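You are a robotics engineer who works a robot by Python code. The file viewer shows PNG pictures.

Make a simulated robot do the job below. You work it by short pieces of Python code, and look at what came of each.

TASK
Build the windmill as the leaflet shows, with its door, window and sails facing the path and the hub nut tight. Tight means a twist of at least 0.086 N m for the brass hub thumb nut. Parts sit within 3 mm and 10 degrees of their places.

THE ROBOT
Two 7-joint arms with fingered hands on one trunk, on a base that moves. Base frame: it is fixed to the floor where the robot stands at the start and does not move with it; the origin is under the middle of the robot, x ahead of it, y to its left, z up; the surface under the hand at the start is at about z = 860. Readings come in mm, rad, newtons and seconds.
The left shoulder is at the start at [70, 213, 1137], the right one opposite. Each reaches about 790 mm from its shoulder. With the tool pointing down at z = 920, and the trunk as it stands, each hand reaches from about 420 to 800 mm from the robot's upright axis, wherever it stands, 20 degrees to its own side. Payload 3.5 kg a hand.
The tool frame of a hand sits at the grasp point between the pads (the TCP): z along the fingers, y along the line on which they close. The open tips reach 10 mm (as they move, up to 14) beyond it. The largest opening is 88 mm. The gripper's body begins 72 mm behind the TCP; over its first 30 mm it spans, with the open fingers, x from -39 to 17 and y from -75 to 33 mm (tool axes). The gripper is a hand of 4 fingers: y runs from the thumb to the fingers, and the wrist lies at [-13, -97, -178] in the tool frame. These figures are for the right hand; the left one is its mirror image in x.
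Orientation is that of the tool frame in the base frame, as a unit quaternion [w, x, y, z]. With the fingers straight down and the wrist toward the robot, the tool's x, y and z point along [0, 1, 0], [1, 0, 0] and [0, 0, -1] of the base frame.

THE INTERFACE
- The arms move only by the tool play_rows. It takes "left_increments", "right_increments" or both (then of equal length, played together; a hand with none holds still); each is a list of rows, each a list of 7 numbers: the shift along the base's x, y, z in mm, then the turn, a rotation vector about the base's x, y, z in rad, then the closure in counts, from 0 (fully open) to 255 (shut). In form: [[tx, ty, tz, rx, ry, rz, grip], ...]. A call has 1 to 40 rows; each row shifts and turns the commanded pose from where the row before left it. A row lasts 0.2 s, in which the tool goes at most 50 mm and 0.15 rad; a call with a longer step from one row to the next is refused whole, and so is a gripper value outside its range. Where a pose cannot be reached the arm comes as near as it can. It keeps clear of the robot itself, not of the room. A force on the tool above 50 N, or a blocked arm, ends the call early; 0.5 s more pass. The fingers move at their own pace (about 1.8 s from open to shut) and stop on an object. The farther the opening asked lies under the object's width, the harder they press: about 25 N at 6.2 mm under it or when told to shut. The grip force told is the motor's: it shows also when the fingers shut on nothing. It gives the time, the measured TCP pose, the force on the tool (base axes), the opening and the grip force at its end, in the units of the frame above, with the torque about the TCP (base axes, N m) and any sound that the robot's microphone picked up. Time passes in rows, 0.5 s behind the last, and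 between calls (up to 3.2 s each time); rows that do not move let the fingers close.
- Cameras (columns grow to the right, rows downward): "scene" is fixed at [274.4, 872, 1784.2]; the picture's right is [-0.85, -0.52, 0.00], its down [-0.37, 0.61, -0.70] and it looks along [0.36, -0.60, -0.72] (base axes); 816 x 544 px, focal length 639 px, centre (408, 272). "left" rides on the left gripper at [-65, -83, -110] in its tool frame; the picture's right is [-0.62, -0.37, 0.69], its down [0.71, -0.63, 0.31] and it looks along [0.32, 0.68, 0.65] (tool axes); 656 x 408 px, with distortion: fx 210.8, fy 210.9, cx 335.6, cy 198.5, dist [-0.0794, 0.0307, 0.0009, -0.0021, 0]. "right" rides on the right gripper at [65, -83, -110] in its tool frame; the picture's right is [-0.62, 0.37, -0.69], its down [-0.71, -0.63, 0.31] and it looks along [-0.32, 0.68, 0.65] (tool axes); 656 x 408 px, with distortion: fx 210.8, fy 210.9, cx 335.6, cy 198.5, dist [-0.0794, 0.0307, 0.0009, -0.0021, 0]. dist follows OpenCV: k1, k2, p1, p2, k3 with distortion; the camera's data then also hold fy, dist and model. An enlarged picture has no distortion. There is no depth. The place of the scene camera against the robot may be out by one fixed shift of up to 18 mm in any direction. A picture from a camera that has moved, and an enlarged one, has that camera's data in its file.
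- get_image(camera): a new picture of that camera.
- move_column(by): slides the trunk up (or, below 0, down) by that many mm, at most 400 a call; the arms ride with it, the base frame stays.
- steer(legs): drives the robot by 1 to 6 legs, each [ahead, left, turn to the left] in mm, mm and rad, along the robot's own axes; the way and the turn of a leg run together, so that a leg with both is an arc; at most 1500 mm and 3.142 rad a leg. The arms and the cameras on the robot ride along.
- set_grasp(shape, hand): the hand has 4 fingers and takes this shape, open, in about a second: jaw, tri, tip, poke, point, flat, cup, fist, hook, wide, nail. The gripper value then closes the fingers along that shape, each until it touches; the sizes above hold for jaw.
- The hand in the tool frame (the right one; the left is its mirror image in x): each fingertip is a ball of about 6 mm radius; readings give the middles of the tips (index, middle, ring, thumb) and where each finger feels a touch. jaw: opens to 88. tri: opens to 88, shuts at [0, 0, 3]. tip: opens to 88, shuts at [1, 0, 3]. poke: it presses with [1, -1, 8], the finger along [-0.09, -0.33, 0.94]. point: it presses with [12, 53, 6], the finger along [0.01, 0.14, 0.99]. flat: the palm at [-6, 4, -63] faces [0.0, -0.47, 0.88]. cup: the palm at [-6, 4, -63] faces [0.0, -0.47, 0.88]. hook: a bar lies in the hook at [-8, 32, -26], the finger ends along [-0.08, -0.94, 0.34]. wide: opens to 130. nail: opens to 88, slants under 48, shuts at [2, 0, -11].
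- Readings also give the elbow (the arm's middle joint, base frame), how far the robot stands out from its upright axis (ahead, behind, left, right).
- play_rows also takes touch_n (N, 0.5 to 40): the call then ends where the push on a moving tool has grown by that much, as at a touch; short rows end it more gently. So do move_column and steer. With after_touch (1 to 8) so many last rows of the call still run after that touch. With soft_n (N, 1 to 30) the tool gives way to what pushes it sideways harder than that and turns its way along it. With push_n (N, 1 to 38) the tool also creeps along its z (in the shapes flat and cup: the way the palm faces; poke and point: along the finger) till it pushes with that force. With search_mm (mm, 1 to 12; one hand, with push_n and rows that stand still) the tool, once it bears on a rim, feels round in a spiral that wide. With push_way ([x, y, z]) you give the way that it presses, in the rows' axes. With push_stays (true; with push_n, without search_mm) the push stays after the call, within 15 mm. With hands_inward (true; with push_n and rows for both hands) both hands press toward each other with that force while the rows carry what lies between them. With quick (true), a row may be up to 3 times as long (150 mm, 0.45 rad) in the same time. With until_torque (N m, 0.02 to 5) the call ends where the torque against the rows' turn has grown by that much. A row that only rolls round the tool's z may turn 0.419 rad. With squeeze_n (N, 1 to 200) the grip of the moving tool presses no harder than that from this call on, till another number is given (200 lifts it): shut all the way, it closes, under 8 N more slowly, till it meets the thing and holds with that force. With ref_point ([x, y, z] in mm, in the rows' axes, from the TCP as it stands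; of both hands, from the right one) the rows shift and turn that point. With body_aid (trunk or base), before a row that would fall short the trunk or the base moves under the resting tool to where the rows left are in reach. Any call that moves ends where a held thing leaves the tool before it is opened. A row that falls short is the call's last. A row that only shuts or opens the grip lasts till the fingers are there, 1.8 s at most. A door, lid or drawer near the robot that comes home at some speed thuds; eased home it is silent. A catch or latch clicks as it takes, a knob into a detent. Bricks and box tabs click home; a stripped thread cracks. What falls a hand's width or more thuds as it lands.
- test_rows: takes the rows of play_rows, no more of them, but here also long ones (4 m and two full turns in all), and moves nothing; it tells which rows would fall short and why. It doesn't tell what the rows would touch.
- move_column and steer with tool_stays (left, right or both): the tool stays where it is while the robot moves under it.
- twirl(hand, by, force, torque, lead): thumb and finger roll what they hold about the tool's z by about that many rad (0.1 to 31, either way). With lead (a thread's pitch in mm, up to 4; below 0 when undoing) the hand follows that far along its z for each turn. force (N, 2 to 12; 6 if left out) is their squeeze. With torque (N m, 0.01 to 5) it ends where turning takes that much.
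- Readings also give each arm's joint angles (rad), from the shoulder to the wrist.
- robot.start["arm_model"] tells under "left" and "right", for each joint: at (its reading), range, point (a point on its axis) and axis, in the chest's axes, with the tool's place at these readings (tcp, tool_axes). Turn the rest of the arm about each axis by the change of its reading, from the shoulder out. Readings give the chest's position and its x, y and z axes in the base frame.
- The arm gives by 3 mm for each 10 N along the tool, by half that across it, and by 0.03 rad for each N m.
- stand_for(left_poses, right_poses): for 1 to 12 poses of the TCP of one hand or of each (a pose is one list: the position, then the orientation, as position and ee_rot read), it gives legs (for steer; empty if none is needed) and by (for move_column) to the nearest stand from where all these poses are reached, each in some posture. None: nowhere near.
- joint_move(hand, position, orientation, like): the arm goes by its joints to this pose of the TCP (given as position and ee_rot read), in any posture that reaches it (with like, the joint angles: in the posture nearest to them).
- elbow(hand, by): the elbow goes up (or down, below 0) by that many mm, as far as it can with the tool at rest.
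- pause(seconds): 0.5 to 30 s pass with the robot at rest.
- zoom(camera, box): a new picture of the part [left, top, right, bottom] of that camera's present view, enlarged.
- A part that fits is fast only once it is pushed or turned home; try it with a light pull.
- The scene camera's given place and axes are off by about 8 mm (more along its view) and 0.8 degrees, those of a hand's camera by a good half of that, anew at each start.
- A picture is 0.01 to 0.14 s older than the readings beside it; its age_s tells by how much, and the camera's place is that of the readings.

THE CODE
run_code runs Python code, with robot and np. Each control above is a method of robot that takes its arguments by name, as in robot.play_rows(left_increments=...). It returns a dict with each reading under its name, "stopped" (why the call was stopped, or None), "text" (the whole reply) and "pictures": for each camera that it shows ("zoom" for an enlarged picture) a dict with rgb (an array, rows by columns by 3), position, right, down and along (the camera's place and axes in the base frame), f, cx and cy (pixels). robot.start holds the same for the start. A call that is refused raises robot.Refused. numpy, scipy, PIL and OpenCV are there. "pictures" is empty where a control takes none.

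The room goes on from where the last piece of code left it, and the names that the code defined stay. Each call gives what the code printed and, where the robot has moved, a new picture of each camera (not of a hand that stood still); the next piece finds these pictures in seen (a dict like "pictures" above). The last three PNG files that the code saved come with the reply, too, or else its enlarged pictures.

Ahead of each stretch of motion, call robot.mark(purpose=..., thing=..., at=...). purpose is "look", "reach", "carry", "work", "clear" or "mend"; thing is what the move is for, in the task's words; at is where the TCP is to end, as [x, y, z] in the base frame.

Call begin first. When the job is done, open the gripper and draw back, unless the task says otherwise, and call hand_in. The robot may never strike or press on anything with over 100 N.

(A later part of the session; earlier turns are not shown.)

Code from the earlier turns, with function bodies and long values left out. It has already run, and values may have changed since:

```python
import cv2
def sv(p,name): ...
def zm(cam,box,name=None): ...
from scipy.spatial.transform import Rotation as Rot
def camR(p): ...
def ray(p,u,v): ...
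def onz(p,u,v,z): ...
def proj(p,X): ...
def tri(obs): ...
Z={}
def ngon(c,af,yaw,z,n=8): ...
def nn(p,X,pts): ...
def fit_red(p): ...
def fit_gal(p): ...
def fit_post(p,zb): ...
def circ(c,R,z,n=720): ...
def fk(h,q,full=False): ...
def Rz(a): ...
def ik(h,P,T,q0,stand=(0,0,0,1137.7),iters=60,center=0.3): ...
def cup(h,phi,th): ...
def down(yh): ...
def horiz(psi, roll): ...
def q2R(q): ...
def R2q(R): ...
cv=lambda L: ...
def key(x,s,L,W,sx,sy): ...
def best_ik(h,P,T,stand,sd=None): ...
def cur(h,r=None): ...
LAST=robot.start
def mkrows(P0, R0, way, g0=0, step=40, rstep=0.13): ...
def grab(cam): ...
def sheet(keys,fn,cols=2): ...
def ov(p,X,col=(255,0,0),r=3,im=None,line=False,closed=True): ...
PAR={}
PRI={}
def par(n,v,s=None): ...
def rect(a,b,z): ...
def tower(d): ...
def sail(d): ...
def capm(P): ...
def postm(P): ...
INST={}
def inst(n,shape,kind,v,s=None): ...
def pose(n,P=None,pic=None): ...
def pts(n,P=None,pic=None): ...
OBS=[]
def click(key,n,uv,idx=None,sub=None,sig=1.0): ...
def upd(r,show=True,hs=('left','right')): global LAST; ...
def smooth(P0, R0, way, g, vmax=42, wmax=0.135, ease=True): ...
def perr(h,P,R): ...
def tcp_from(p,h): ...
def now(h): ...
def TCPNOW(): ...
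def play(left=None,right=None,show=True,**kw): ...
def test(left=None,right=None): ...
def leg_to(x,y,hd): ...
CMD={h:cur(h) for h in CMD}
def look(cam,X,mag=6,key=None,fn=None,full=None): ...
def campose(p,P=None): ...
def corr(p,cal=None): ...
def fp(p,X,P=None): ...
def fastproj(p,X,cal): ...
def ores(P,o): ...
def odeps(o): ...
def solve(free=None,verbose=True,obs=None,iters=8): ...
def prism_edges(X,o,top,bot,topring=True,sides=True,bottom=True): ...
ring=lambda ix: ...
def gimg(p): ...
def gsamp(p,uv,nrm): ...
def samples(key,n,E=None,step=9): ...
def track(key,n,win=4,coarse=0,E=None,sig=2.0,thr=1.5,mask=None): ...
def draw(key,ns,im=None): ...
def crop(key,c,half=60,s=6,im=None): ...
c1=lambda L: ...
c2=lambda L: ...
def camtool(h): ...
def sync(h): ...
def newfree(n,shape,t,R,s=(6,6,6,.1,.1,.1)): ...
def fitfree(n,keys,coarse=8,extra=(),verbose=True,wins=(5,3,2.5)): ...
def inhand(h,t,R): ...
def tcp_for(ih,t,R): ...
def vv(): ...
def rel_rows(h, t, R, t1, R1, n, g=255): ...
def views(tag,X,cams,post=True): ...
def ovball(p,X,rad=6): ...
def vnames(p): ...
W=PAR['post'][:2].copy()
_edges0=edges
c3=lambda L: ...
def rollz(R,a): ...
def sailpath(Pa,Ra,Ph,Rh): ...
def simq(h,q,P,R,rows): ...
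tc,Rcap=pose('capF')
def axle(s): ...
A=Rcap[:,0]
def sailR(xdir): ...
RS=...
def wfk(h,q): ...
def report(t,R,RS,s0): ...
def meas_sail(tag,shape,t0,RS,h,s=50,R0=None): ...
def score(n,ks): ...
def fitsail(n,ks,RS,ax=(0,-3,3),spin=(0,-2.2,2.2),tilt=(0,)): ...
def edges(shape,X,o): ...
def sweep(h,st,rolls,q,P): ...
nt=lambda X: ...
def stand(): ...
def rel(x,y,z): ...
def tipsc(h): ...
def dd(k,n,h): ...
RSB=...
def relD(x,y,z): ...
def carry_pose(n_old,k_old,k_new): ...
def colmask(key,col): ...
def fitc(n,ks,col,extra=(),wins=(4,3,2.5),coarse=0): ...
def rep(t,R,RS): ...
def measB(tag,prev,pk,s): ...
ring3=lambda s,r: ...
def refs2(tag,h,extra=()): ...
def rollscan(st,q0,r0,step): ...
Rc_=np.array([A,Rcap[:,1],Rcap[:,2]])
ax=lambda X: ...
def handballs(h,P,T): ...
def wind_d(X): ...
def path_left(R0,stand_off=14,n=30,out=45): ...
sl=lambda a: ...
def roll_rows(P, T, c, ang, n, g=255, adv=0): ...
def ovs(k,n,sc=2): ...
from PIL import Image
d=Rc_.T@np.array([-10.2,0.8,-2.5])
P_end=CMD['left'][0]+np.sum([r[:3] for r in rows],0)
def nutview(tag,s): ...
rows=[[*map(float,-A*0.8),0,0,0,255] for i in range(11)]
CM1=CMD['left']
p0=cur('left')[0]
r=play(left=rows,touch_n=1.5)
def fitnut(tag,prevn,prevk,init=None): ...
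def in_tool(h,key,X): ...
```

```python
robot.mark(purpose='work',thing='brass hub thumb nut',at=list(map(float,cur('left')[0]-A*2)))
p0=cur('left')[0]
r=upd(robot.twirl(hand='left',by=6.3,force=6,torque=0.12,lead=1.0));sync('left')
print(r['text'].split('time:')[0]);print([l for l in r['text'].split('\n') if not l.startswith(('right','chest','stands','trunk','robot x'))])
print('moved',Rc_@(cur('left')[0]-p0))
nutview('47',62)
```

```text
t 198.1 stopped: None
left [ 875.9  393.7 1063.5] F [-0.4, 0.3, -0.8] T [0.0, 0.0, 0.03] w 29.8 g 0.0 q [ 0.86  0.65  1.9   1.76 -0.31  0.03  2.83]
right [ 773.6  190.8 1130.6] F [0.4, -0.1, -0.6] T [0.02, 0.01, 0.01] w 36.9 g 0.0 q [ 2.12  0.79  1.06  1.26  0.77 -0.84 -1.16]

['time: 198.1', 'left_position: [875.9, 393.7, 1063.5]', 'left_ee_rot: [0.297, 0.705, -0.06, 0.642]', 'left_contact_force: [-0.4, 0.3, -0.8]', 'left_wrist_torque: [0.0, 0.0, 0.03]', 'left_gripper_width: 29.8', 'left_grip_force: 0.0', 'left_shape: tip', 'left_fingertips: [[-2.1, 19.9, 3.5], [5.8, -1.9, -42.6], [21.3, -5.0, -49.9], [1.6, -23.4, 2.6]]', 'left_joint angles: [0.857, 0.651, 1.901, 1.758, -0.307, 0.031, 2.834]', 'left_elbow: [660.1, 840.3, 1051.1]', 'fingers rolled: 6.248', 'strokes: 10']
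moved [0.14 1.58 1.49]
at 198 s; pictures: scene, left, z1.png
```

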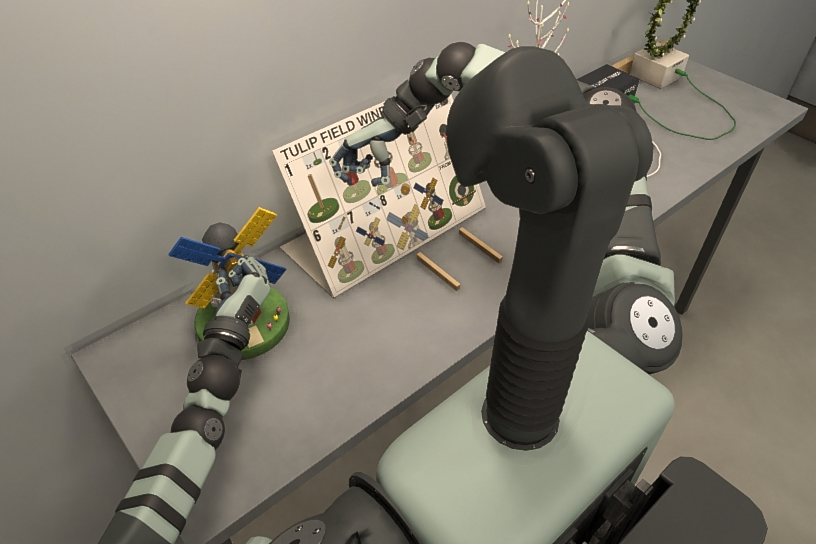

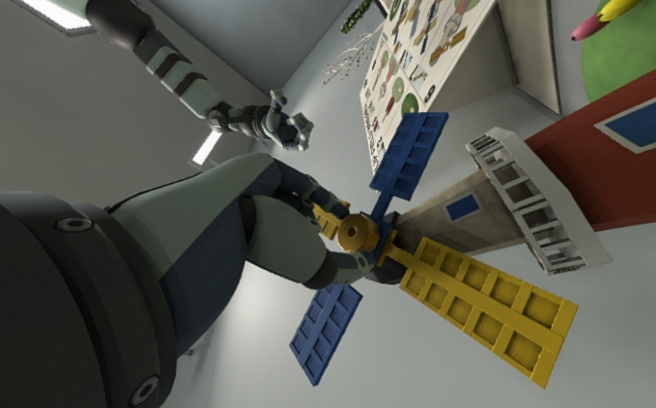

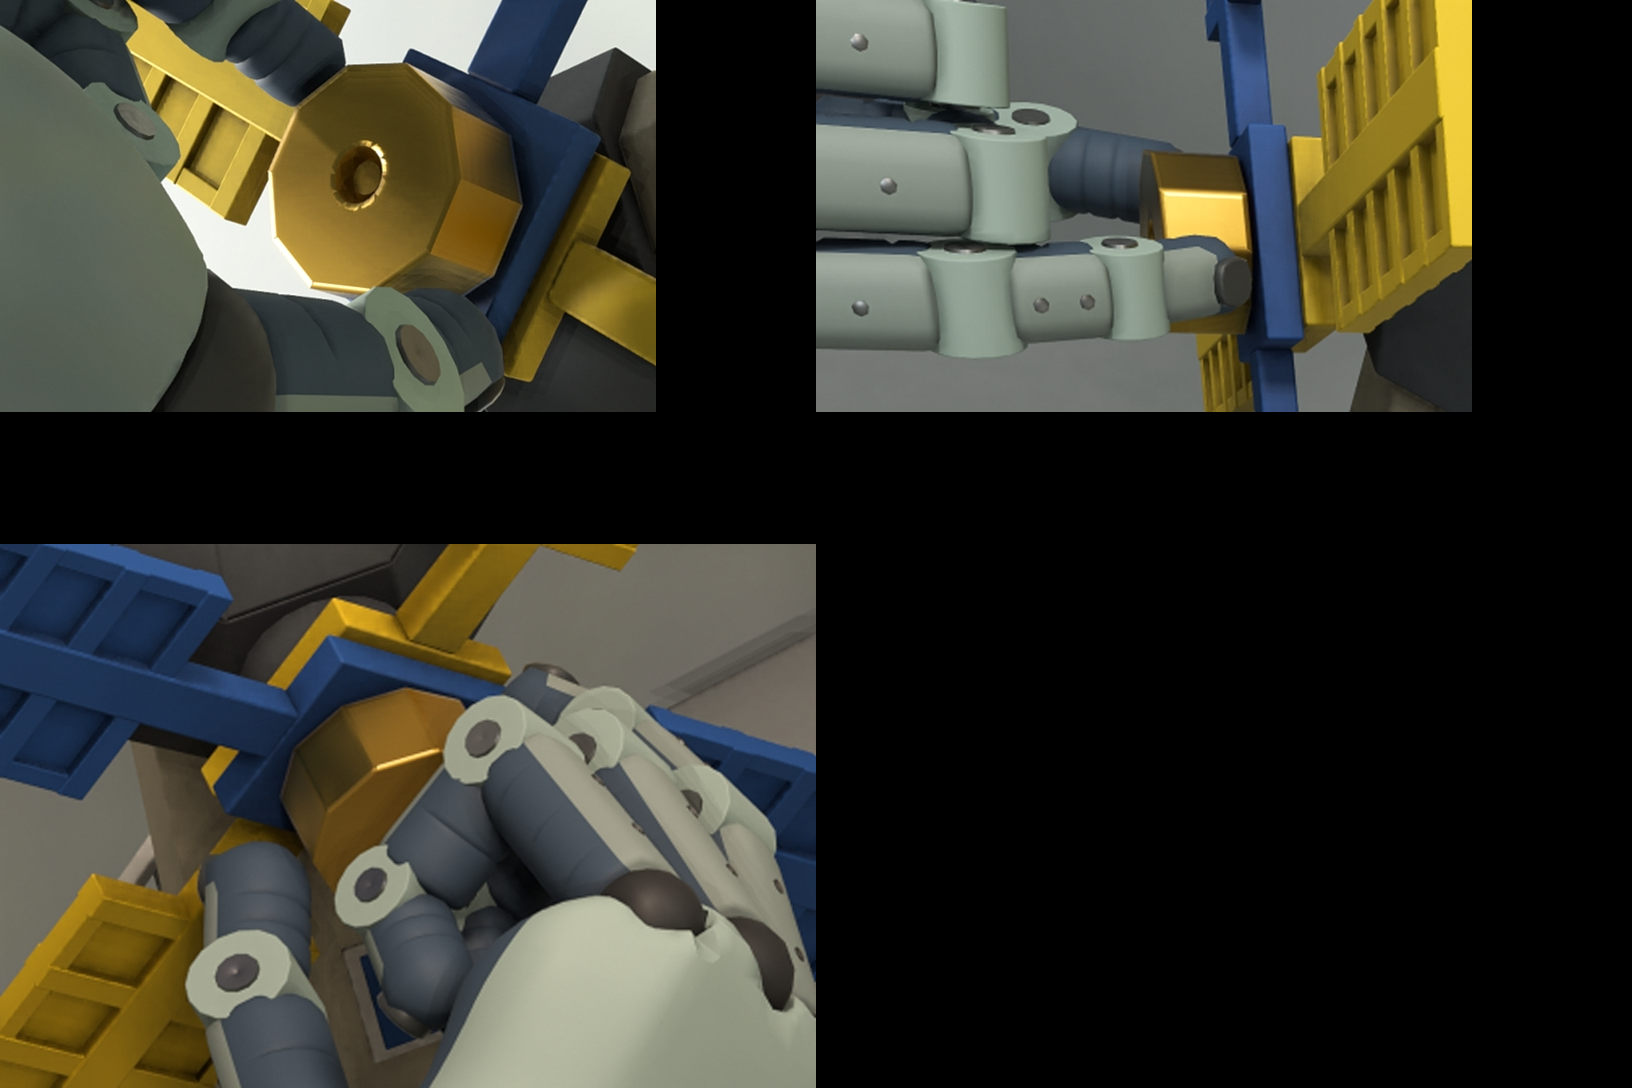

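```python
def survey(tag,prev=dict(cap='capF',ys='ysG',bs='bsF')):
    look('left',axle(42),1.6,'H%ss'%tag);look('left',[*W,960],2,'H%st'%tag);look('right',axle(30),6,'O%sc'%tag);look('right',[*W,900],5,'O%sp'%tag);look('right',[*W,1010],3,'O%ss'%tag);look('scene',axle(44),4,'S%ss'%tag);look('scene',axle(10),9,'S%sc'%tag)
    campose(Z['H%ss'%tag]);campose(Z['O%sc'%tag])
    for n in vv(): PRI[n]=(np.zeros(6),np.array([2.5,2.5,2.5,.005,.005,.005]))
    for c,w in((10,5),(4,4),(0,3),(0,2.5)):
        k='O%sp'%tag;track(k,'post',w,coarse=c,E=ring([8,9,10,11]));track(k,'redF',w,coarse=c)
        track('H%st'%tag,'redF',w,coarse=c);track('H%st'%tag,'utF',w,coarse=c)
        solve(free=vv(),verbose=False)
    solve(free=vv())
    sheet([draw('H%ss'%tag,[prev['bs'],prev['ys']]),draw('H%st'%tag,['utF','redF']),draw('O%sc'%tag,[prev['cap'],prev['ys'],prev['bs']]),draw('O%sp'%tag,['post','redF','utF']),draw('S%ss'%tag,[prev['ys'],prev['bs'],prev['cap']]),draw('S%sc'%tag,[prev['cap'],'utF'])],'z2.png')
survey('47')
sheet([Z['O46c']['rgb'],Z['O47c']['rgb'],Z['H46s']['rgb'],Z['H47s']['rgb']],'z3.png')
```

```text
{'O47p:post': 0.3, 'O47p:redF': 0.8, 'H47t:redF': 0.8, 'H47t:utF': 0.8}
v_left61 [-1.87  3.27  0.76 -0.    0.    0.  ] +- [0.48 0.57 0.38 0.   0.   0.  ]
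v_right61 [-0.89 -1.32  1.8   0.   -0.    0.  ] +- [1.37 1.48 1.35 0.   0.   0.  ]
at 198 s; pictures: z2.png, z3.png
```

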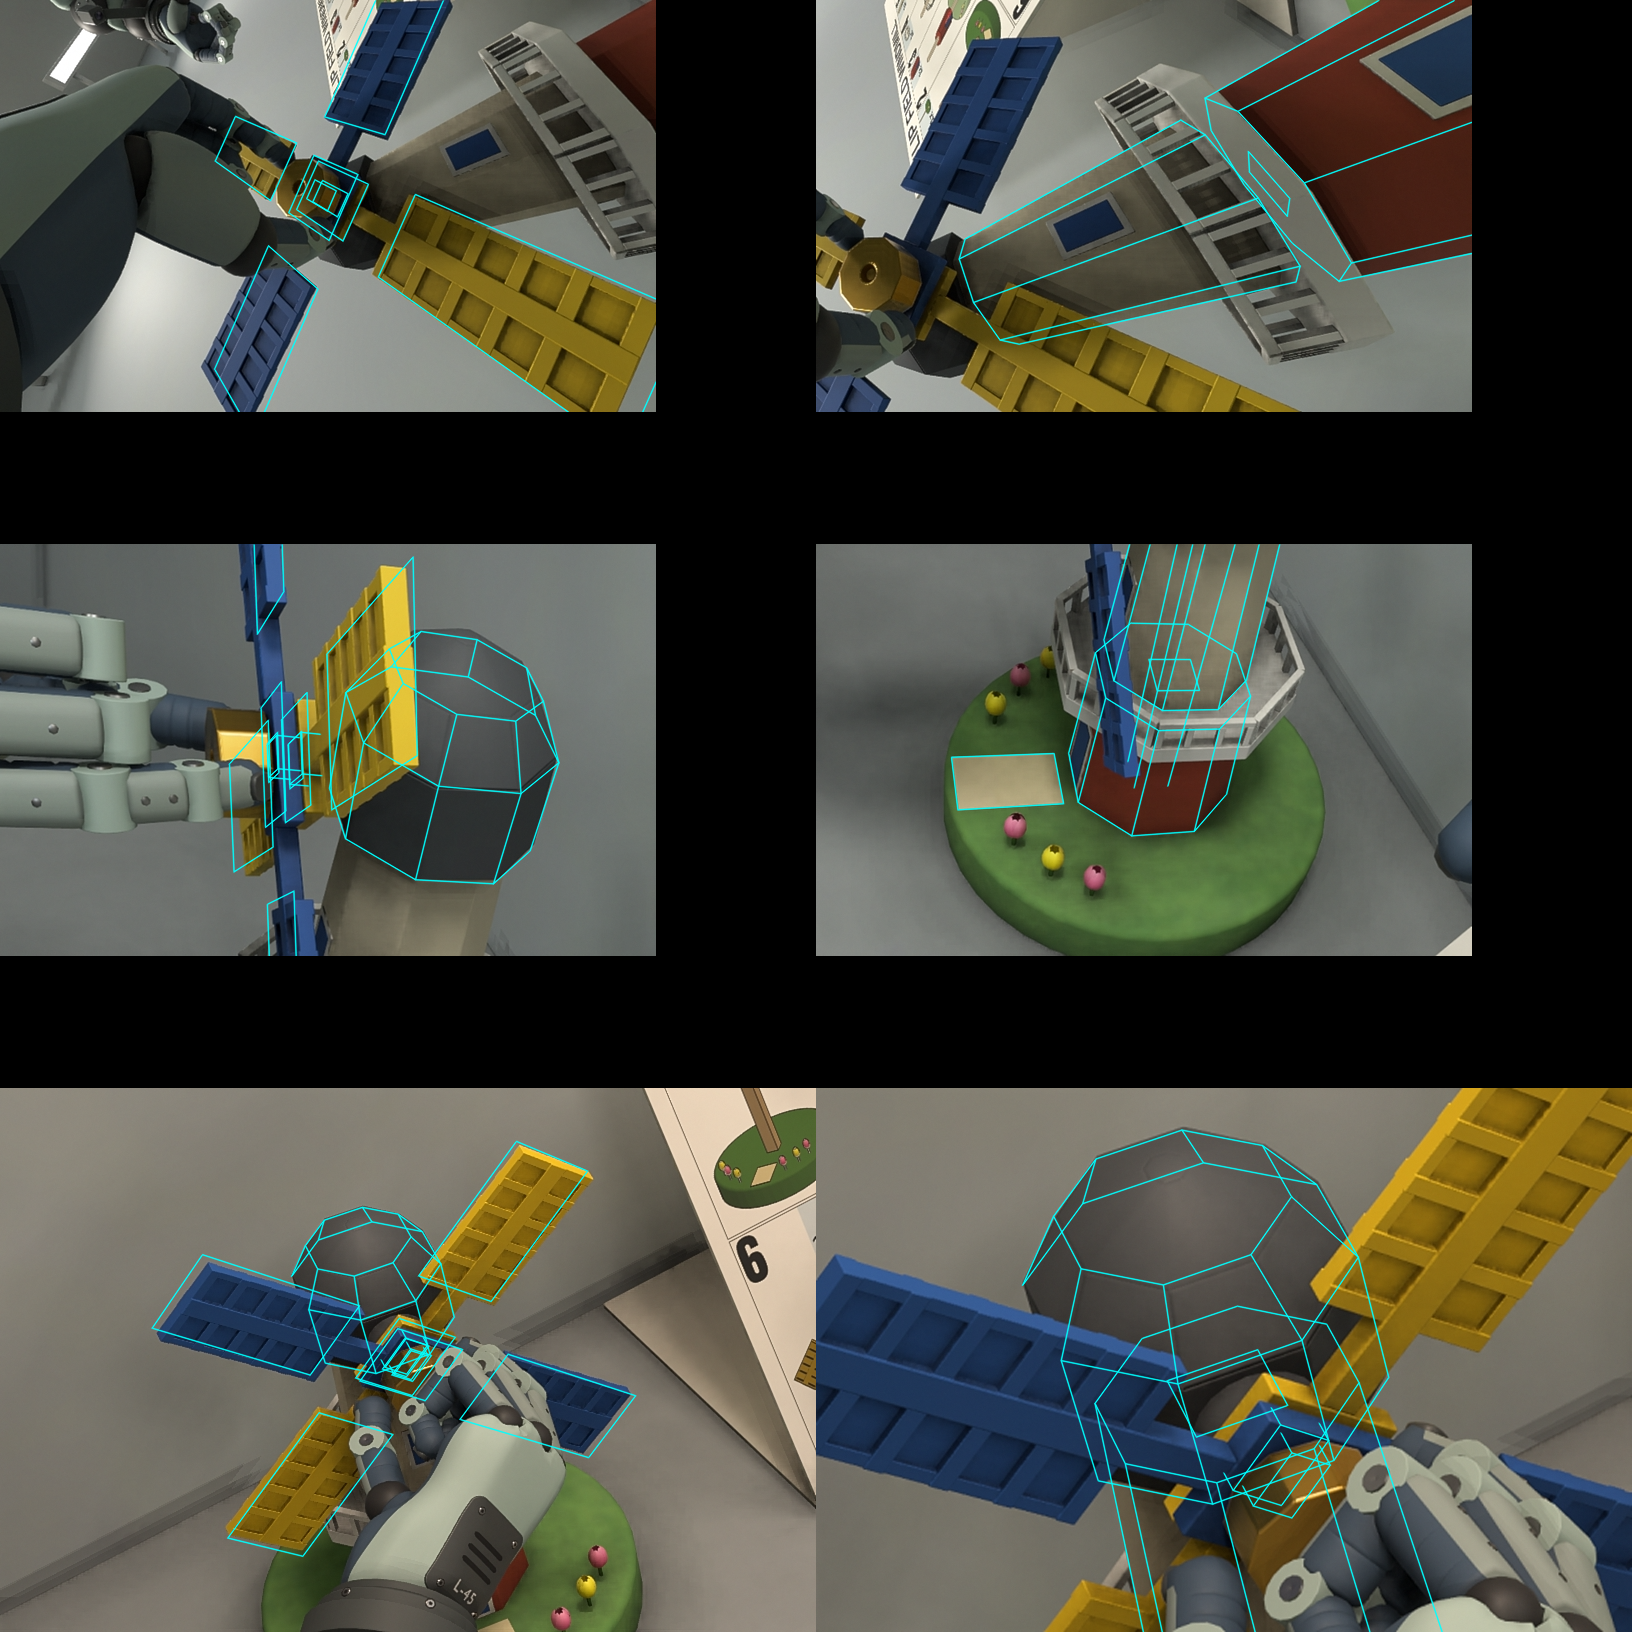

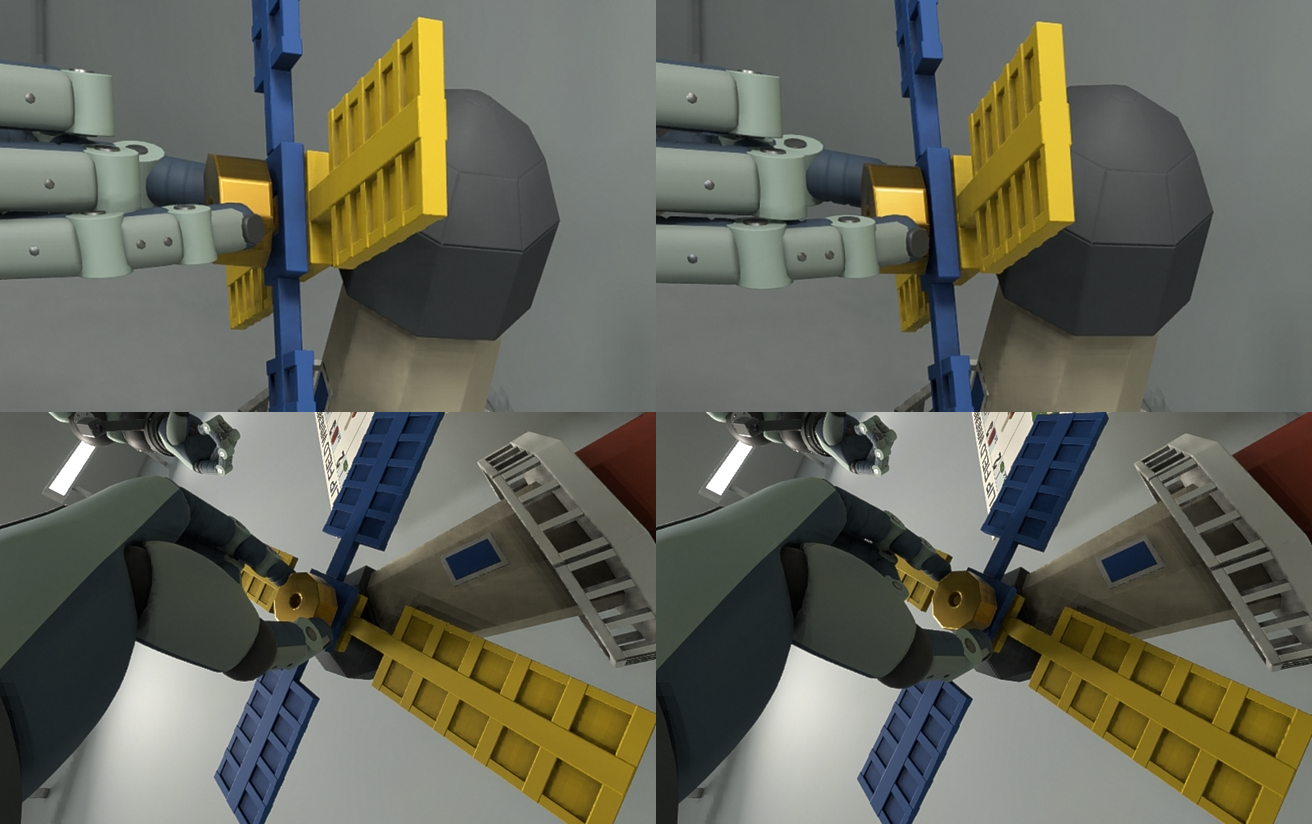

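```python
def headfit(tag,prev,seed=0):
    # refit cap, sails as free bodies
    out={}
    tc,Rc0=pose(prev['cap']);piv=axle(25)-[0,0,14];dR=Rot.from_rotvec(Rc_[1]*np.radians(seed)).as_matrix()
    for key,sh in(('cap','cap'),('ys',INST['ysF'][0]),('bs','bs')):
        t,R=pose(prev[key]);out[key]=key+'_'+tag;newfree(out[key],sh,piv+dR@(t-piv),dR@R,s=(3,3,3,.08,.08,.08))
    for c,w in((8,5),(3,4),(0,3),(0,2.5)):
        for k in('O%sc'%tag,'S%sc'%tag): track(k,out['cap'],w,coarse=c,E=_edges0('cap',pts(out['cap']),campose(Z[k])[0]))
        for k in('H%ss'%tag,'O%sc'%tag,'O%ss'%tag,'S%ss'%tag):
            track(k,out['bs'],w,coarse=c,mask=colmask(k,'b'));track(k,out['ys'],w,coarse=c,mask=colmask(k,'y'))
        solve(free=list(out.values())+(vv() if c<5 else []),verbose=False)
    solve(free=list(out.values())+vv(),verbose=vv())
    t,R=pose(out['cap']);t0,R0_=pose('capF');print('cap shift',Rc_@(t-t0),'rot',Rc_@np.degrees(Rot.from_matrix(R@R0_.T).as_rotvec()),'stud tip',ax(pts(out['cap'])[25]))
    report(*pose(out['ys']),RS,0);report(*pose(out['bs']),RSB,0)
    sheet([draw('H%ss'%tag,[out['bs'],out['ys']]),draw('O%sc'%tag,list(out.values())),draw('S%ss'%tag,list(out.values())),draw('S%sc'%tag,[out['cap']])],'z2.png');return out
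print(Rc_,np.linalg.det(Rc_),ax(pose('capF')[0]))
sg=np.sign((np.cross(Rc_[1],A))[2])*-1
H47=headfit('47',dict(cap='capF',ys='ysG',bs='bsF'),seed=3*sg)
```

```text
[[-0.87  0.49 -0.  ]
 [-0.49 -0.87  0.01]
 [ 0.    0.01  1.  ]] 1.0000000000000007 [ -0.    -0.   -15.93]
{'O47p:post': 0.5, 'O47p:redF': 0.9, 'H47t:redF': 0.7, 'H47t:utF': 0.8, 'O47c:cap_47': 0.7, 'S47c:cap_47': 0.7, 'H47s:bs_47': 0.9, 'H47s:ys_47': 0.8, 'O47c:bs_47': 0.7, 'O47c:ys_47': 1.3, 'O47s:bs_47': 1.5, 'O47s:ys_47': 1.1, 'S47s:bs_47': 0.8, 'S47s:ys_47': 1.1}
v_left61 [-2.09  3.38  0.91  0.    0.    0.  ] +- [0.43 0.47 0.32 0.   0.   0.  ]
v_right61 [-1.64 -4.65  1.96 -0.    0.    0.  ] +- [0.65 0.69 0.47 0.   0.   0.  ]
cap shift [-0.68  0.09  1.36] rot [-0.05  3.54 -0.03] stud tip [60.53  0.07 -2.4 ]
along 36.37 side -0.8 up -1.24 rot err (along,side,up) deg [-1.08  3.5  -0.27]
along 41.63 side -1.08 up -0.72 rot err (along,side,up) deg [ 0.37  4.43 -1.23]
at 198 s; pictures: z2.png
```

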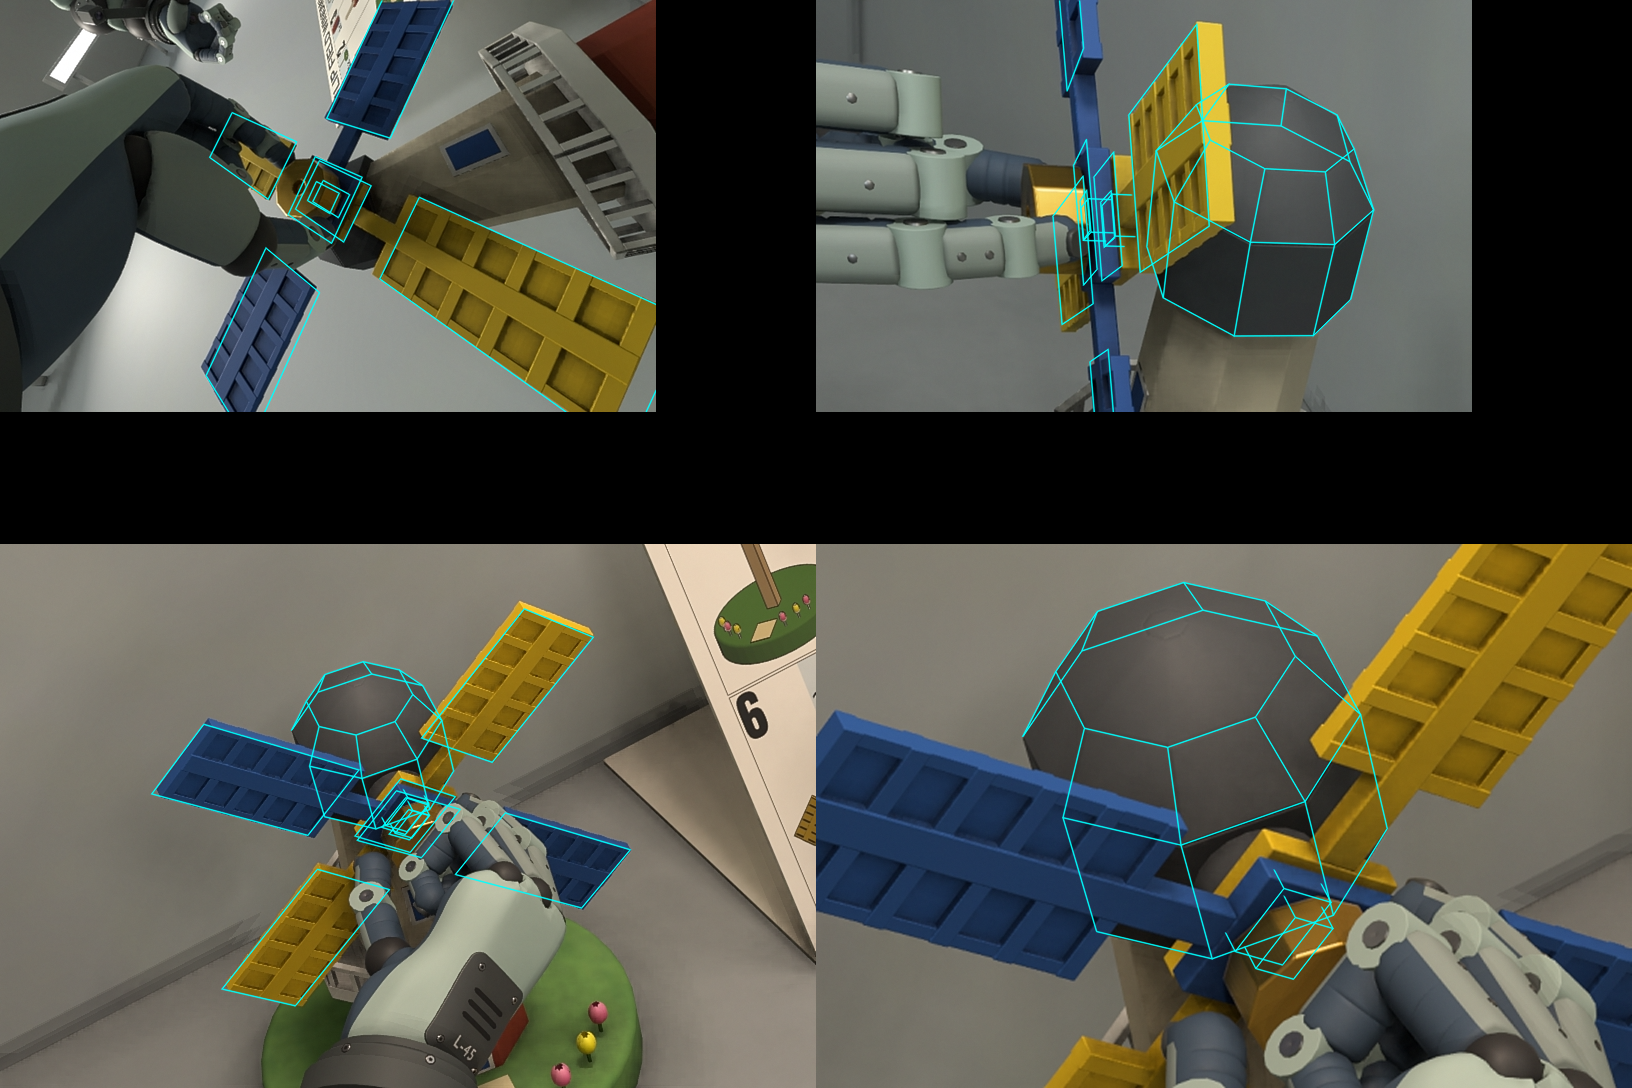

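```python
tc,Rcn=pose('cap_47');t0,R0_=pose('capF');Mh=Rcn@R0_.T
axl=lambda s:tc+Mh@(axle(s)-t0)
print('axle in tool',in_tool('left','H47n',np.array([axl(61),axl(48)])))
t,R=pose('nut46');Rn=Mh@np.array([Rcap[:,1],Rcap[:,2],A]).T
best=None
for a in range(0,36,4):
    newfree('nut47','nut',axl(48.2),Rn@Rz(a),s=(1.5,1.5,1.5,.03,.03,.03))
    OBS[:]=[o for o in OBS if o[1]!='nut47']
    for c,w in((0,7),(0,4)):
        for k in('H47n','O47n','S47n'): track(k,'nut47',w,coarse=c)
        solve(free=['nut47'],verbose=False,iters=3)
    sc=sum((np.abs(ores(PAR,o))<.8).sum() for o in OBS if o[1]=='nut47')
    if best is None or sc>best[0]: best=(sc,a,pose('nut47'))
print(best[:2]);newfree('nut47','nut',*best[2],s=(1.5,1.5,1.5,.03,.03,.3))
for w in(4,3):
    for k in('H47n','O47n','S47n'): track(k,'nut47',w)
    solve(free=['nut47'],verbose=w==3)
X=pts('nut47')[[30,31]];print(ax(X),'on cap axle',ax(t0+(X-tc)@Mh),'in tool',in_tool('left','H47n',X))
sheet([draw(k,['nut47','bs_47']) for k in('H47n','O47n','S47n')],'z1.png')
```

```text
axle in tool [[-4.6  -2.82  2.3 ]
 [-3.78 -2.56 15.27]]
(np.int64(61), 0)
{'H47n:nut47': 1.3, 'O47n:nut47': 1.4, 'S47n:nut47': 2.0}
nut47 [ 890.54  386.   1062.65    1.01   -1.66   -1.58] +- [0.05 0.08 0.08 0.01 0.01 0.01]
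[[60.87  0.25 -2.2 ]
 [48.29  0.64 -1.13]] on cap axle [[60.59  0.17  0.17]
 [47.96  0.56  0.47]] in tool [[-4.47 -2.59  2.7 ]
 [-3.53 -1.87 15.29]]
at 198 s; pictures: z1.png
```

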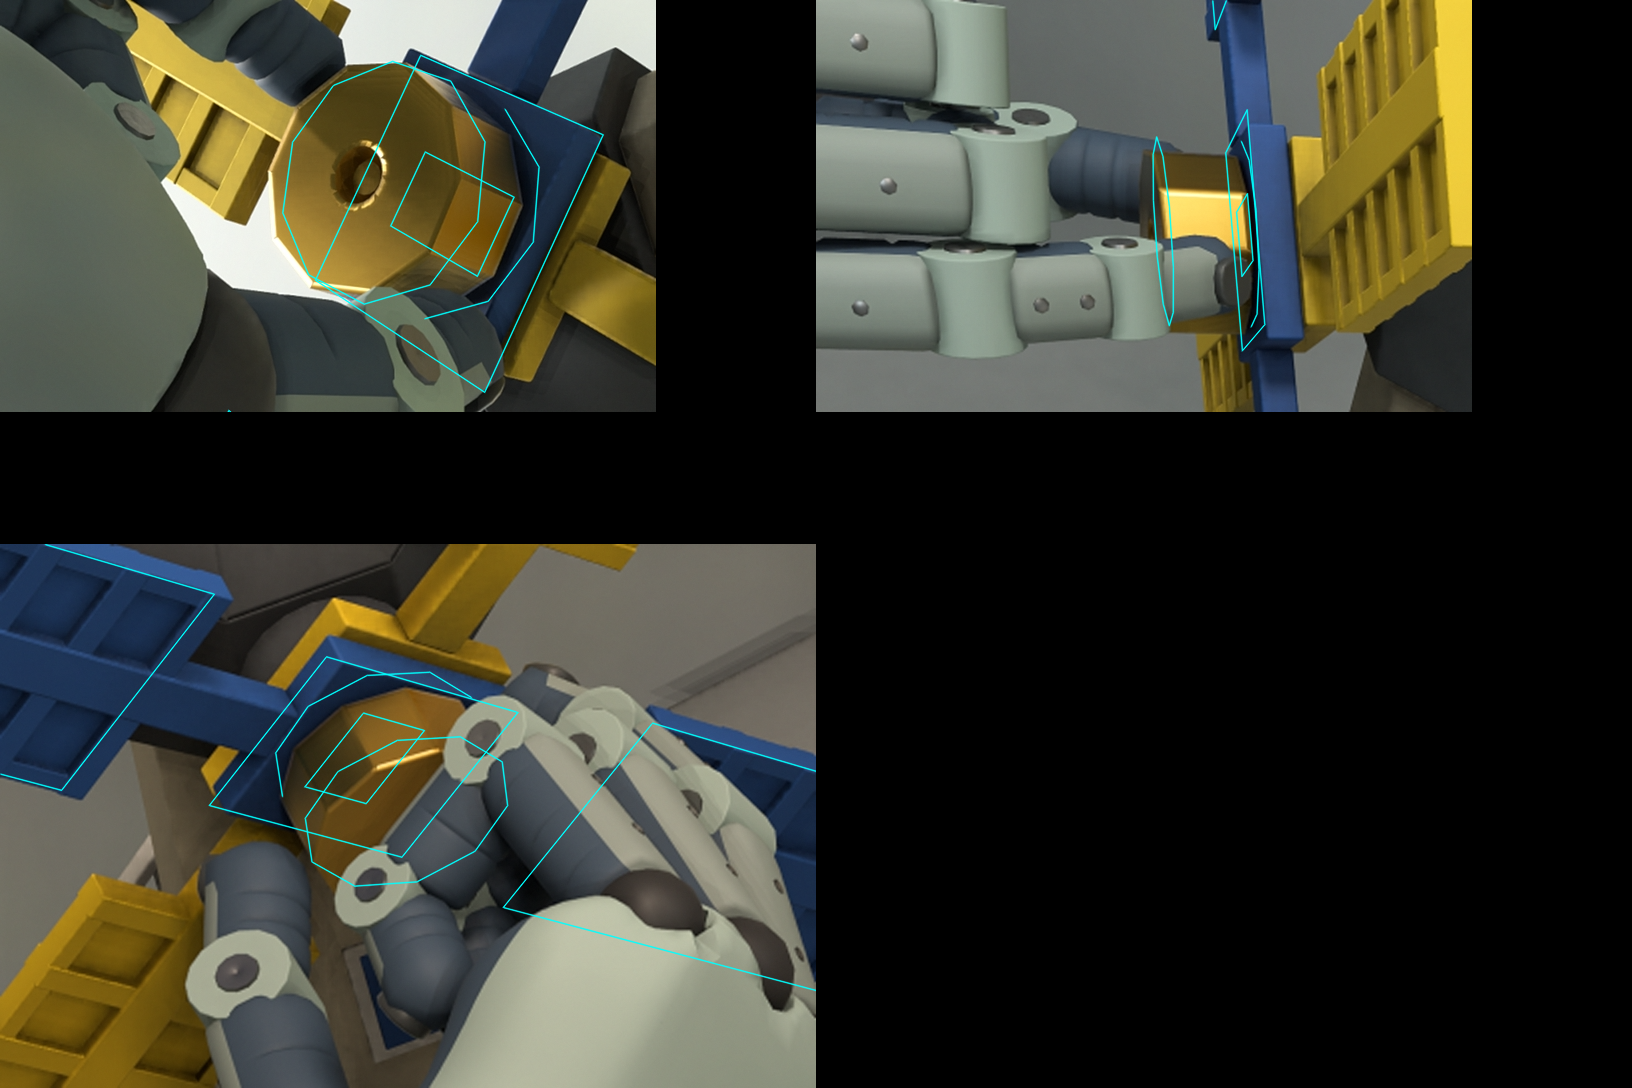

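```python
for k,f in(('H47n','z1.png'),('O47n','z2.png'),('S47n','z3.png')): Image.fromarray(cv2.resize(np.array(Z[k]['rgb'],np.uint8),None,fx=2,fy=2,interpolation=cv2.INTER_CUBIC)).save(f)
```

```text
at 198 s; pictures: z1.png, z2.png, z3.png
```

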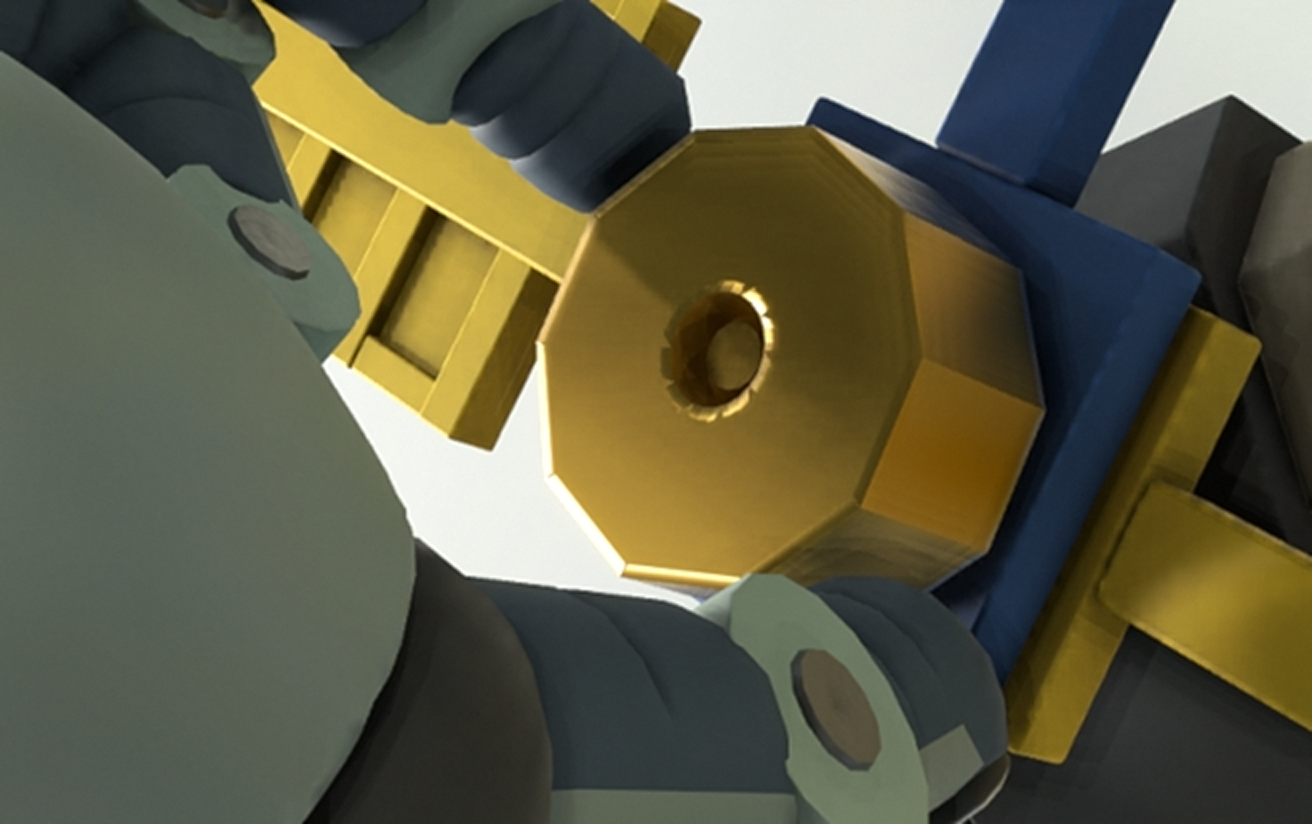

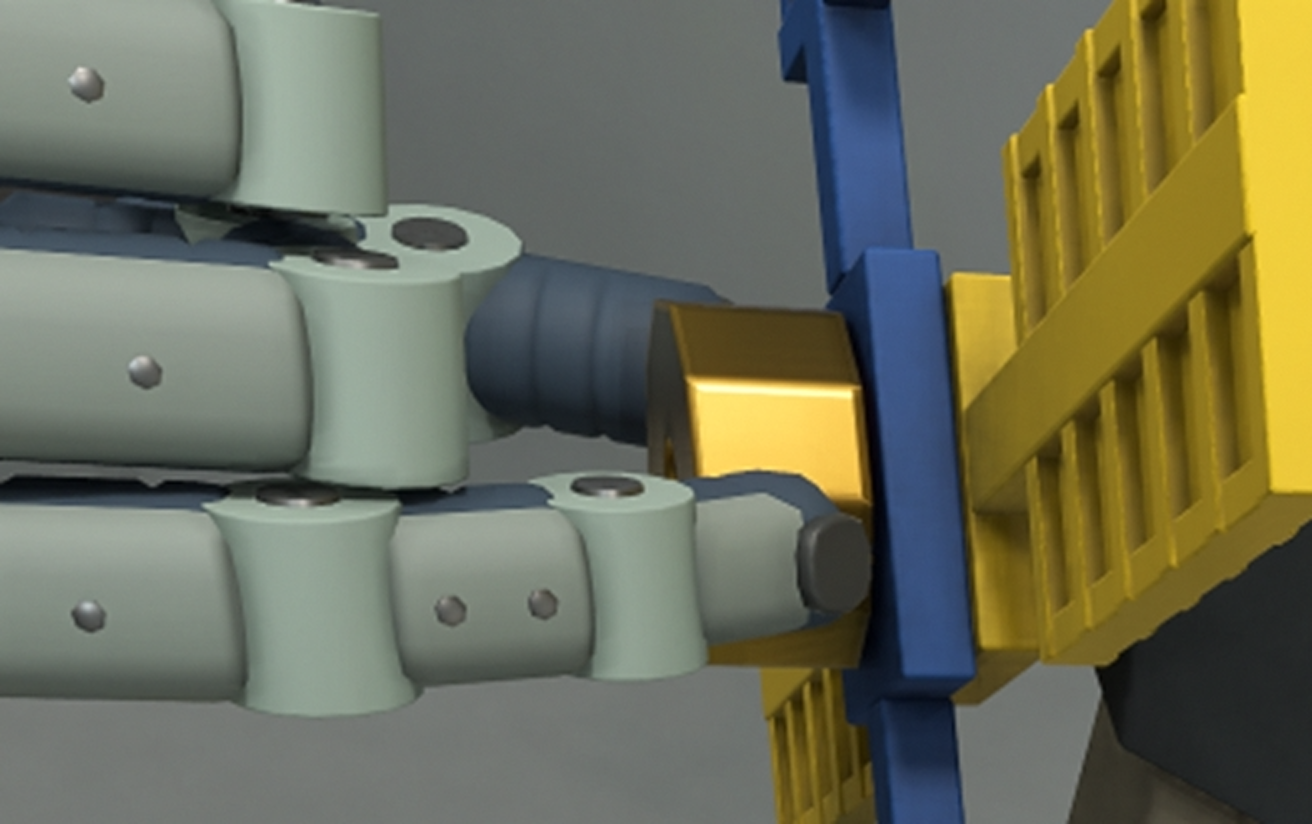

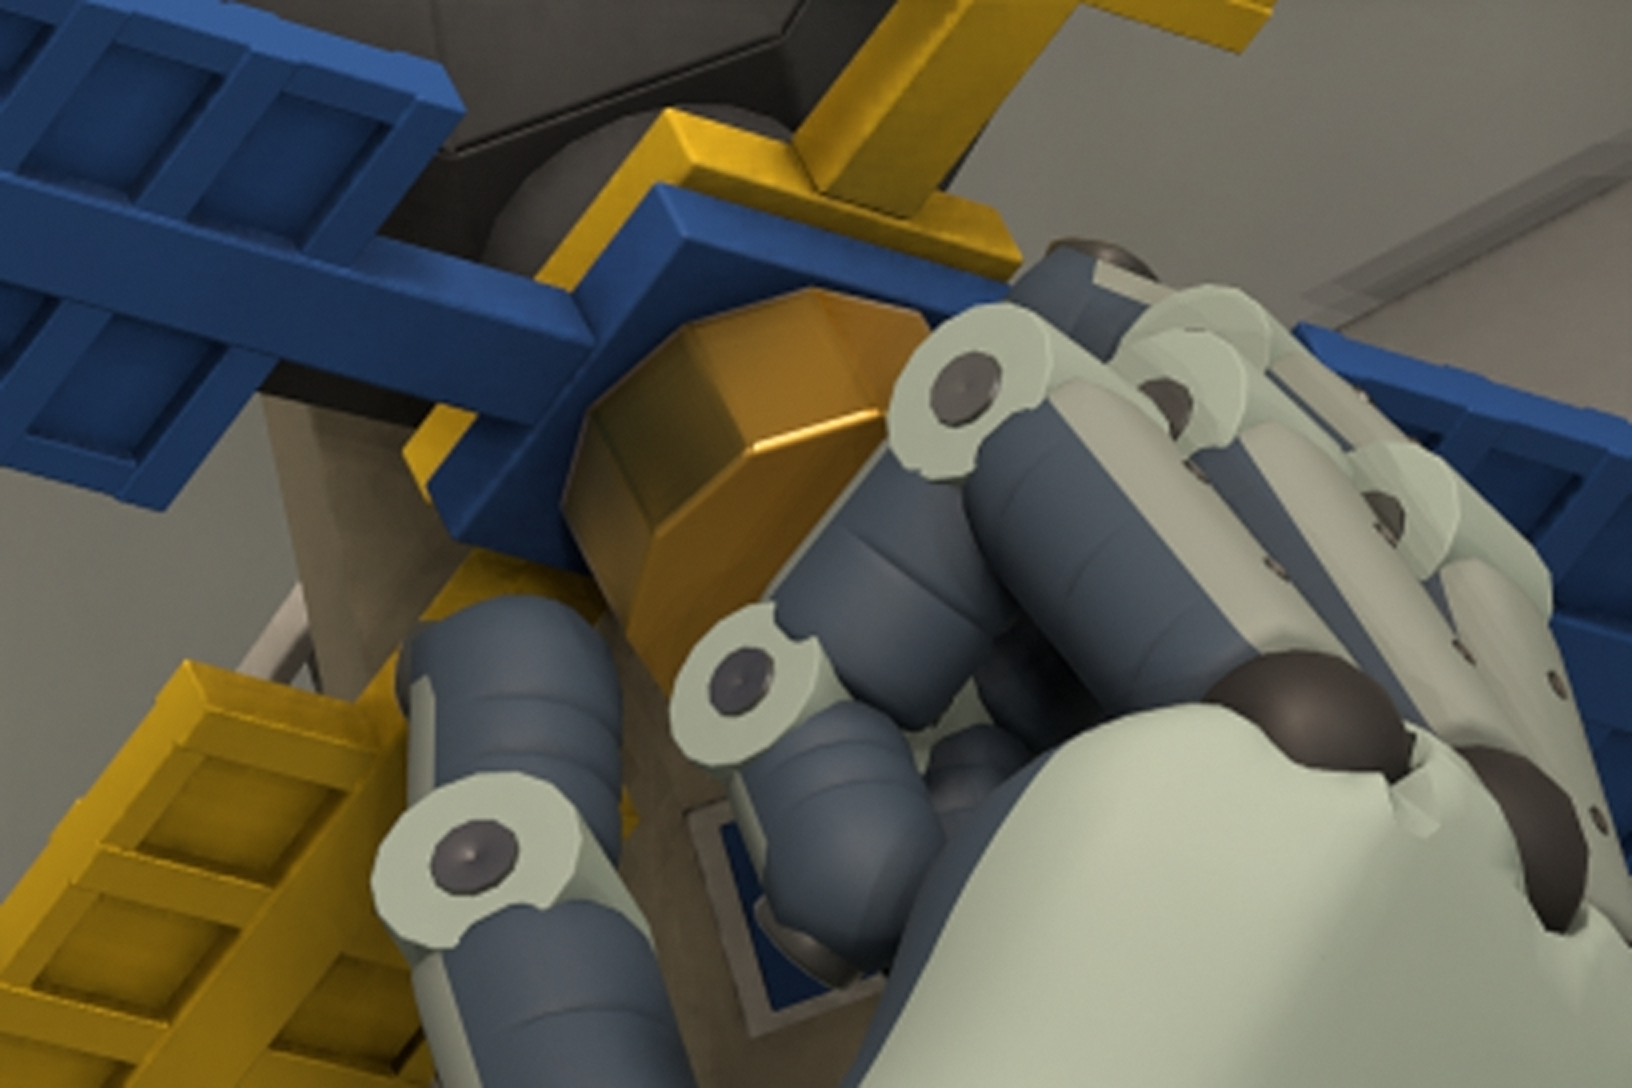

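```python
h2=lambda L:(np.array(L,float)+.5)/2-.5
Hf=h2([(693,131),(811,127),(905,208),(924,360),(862,507),(621,577),(547,476),(537,343),(592,214)]);Hb=h2([(1020,270),(1045,409),(988,553)])
Sf=h2([(628,630),(654,531),(752,449),(878,411)]);Sb=h2([(563,506),(589,410),(686,326),(812,288),(920,312)])
def nutclicks(n,data):
    OBS[:]=[o for o in OBS if o[1]!=n]
    for k,(f,b) in data.items():
        q=fp(Z[k],pts(n));uv=np.r_[f,b];off=np.zeros(2)
        for it in range(3):
            idx=[int(np.linalg.norm(q[:10]+off-u,axis=1).argmin()) for u in f]+[10+int(np.linalg.norm(q[10:20]+off-u,axis=1).argmin()) for u in b]
            off=(uv-q[idx]).mean(0)
        click(k,n,uv,idx=idx,sig=1.5);print(k,idx)
newfree('nut47','nut',axl(49),Rn@Rz(14),s=(3,3,3,.05,.05,.5))
q=fp(Z['H47n'],pts('nut47'));print(q[:10].round())
bs=[]
for a in range(0,36,3):
    newfree('nut47','nut',axl(49),Rn@Rz(a),s=(3,3,3,.05,.05,.5));q=fp(Z['H47n'],pts('nut47'))[:10];q=q-q.mean(0)+[359,175]
    bs.append((np.linalg.norm(q[None]-Hf[:,None],axis=2).min(1).mean(),a))
a=min(bs)[1];newfree('nut47','nut',axl(49),Rn@Rz(a),s=(3,3,3,.05,.05,.5))
nutclicks('nut47',{'H47n':(Hf,Hb),'S47n':(Sf,Sb),'O47n':(h2([(668,301),(688,378)]),h2([(842,312),(861,386),(870,500)]))})
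solve(free=['nut47'])
X=pts('nut47')[[30,31]];print(ax(X),'on cap axle',ax(t0+(X-tc)@Mh),'in tool',in_tool('left','H47n',X))
sheet([draw(k,['nut47']) for k in('H47n','O47n','S47n')],'z1.png')
```

```text
[[308. 110.]
 [281. 176.]
 [288. 246.]
 [328. 294.]
 [391. 299.]
 [451. 255.]
 [481. 179.]
 [467. 104.]
 [420.  63.]
 [359.  67.]]
H47n [9, 8, 7, 6, 5, 3, 2, 1, 0, 17, 16, 15]
S47n [4, 3, 2, 1, 14, 13, 12, 11, 10]
O47n [2, 1, 12, 11, 10]
{'H47n:nut47': 3.6, 'S47n:nut47': 2.6, 'O47n:nut47': 12.0}
nut47 [ 887.89  388.29 1061.48    0.75   -1.6    -1.43] +- [0.06 0.07 0.09 0.   0.01 0.01]
[[64.35  0.14 -2.23]
 [51.72 -0.06 -2.29]] on cap axle [[64.06  0.07  0.35]
 [51.45 -0.14 -0.49]] in tool [[-4.49 -2.7  -0.78]
 [-4.41 -2.92 11.86]]
at 198 s; pictures: z1.png
```

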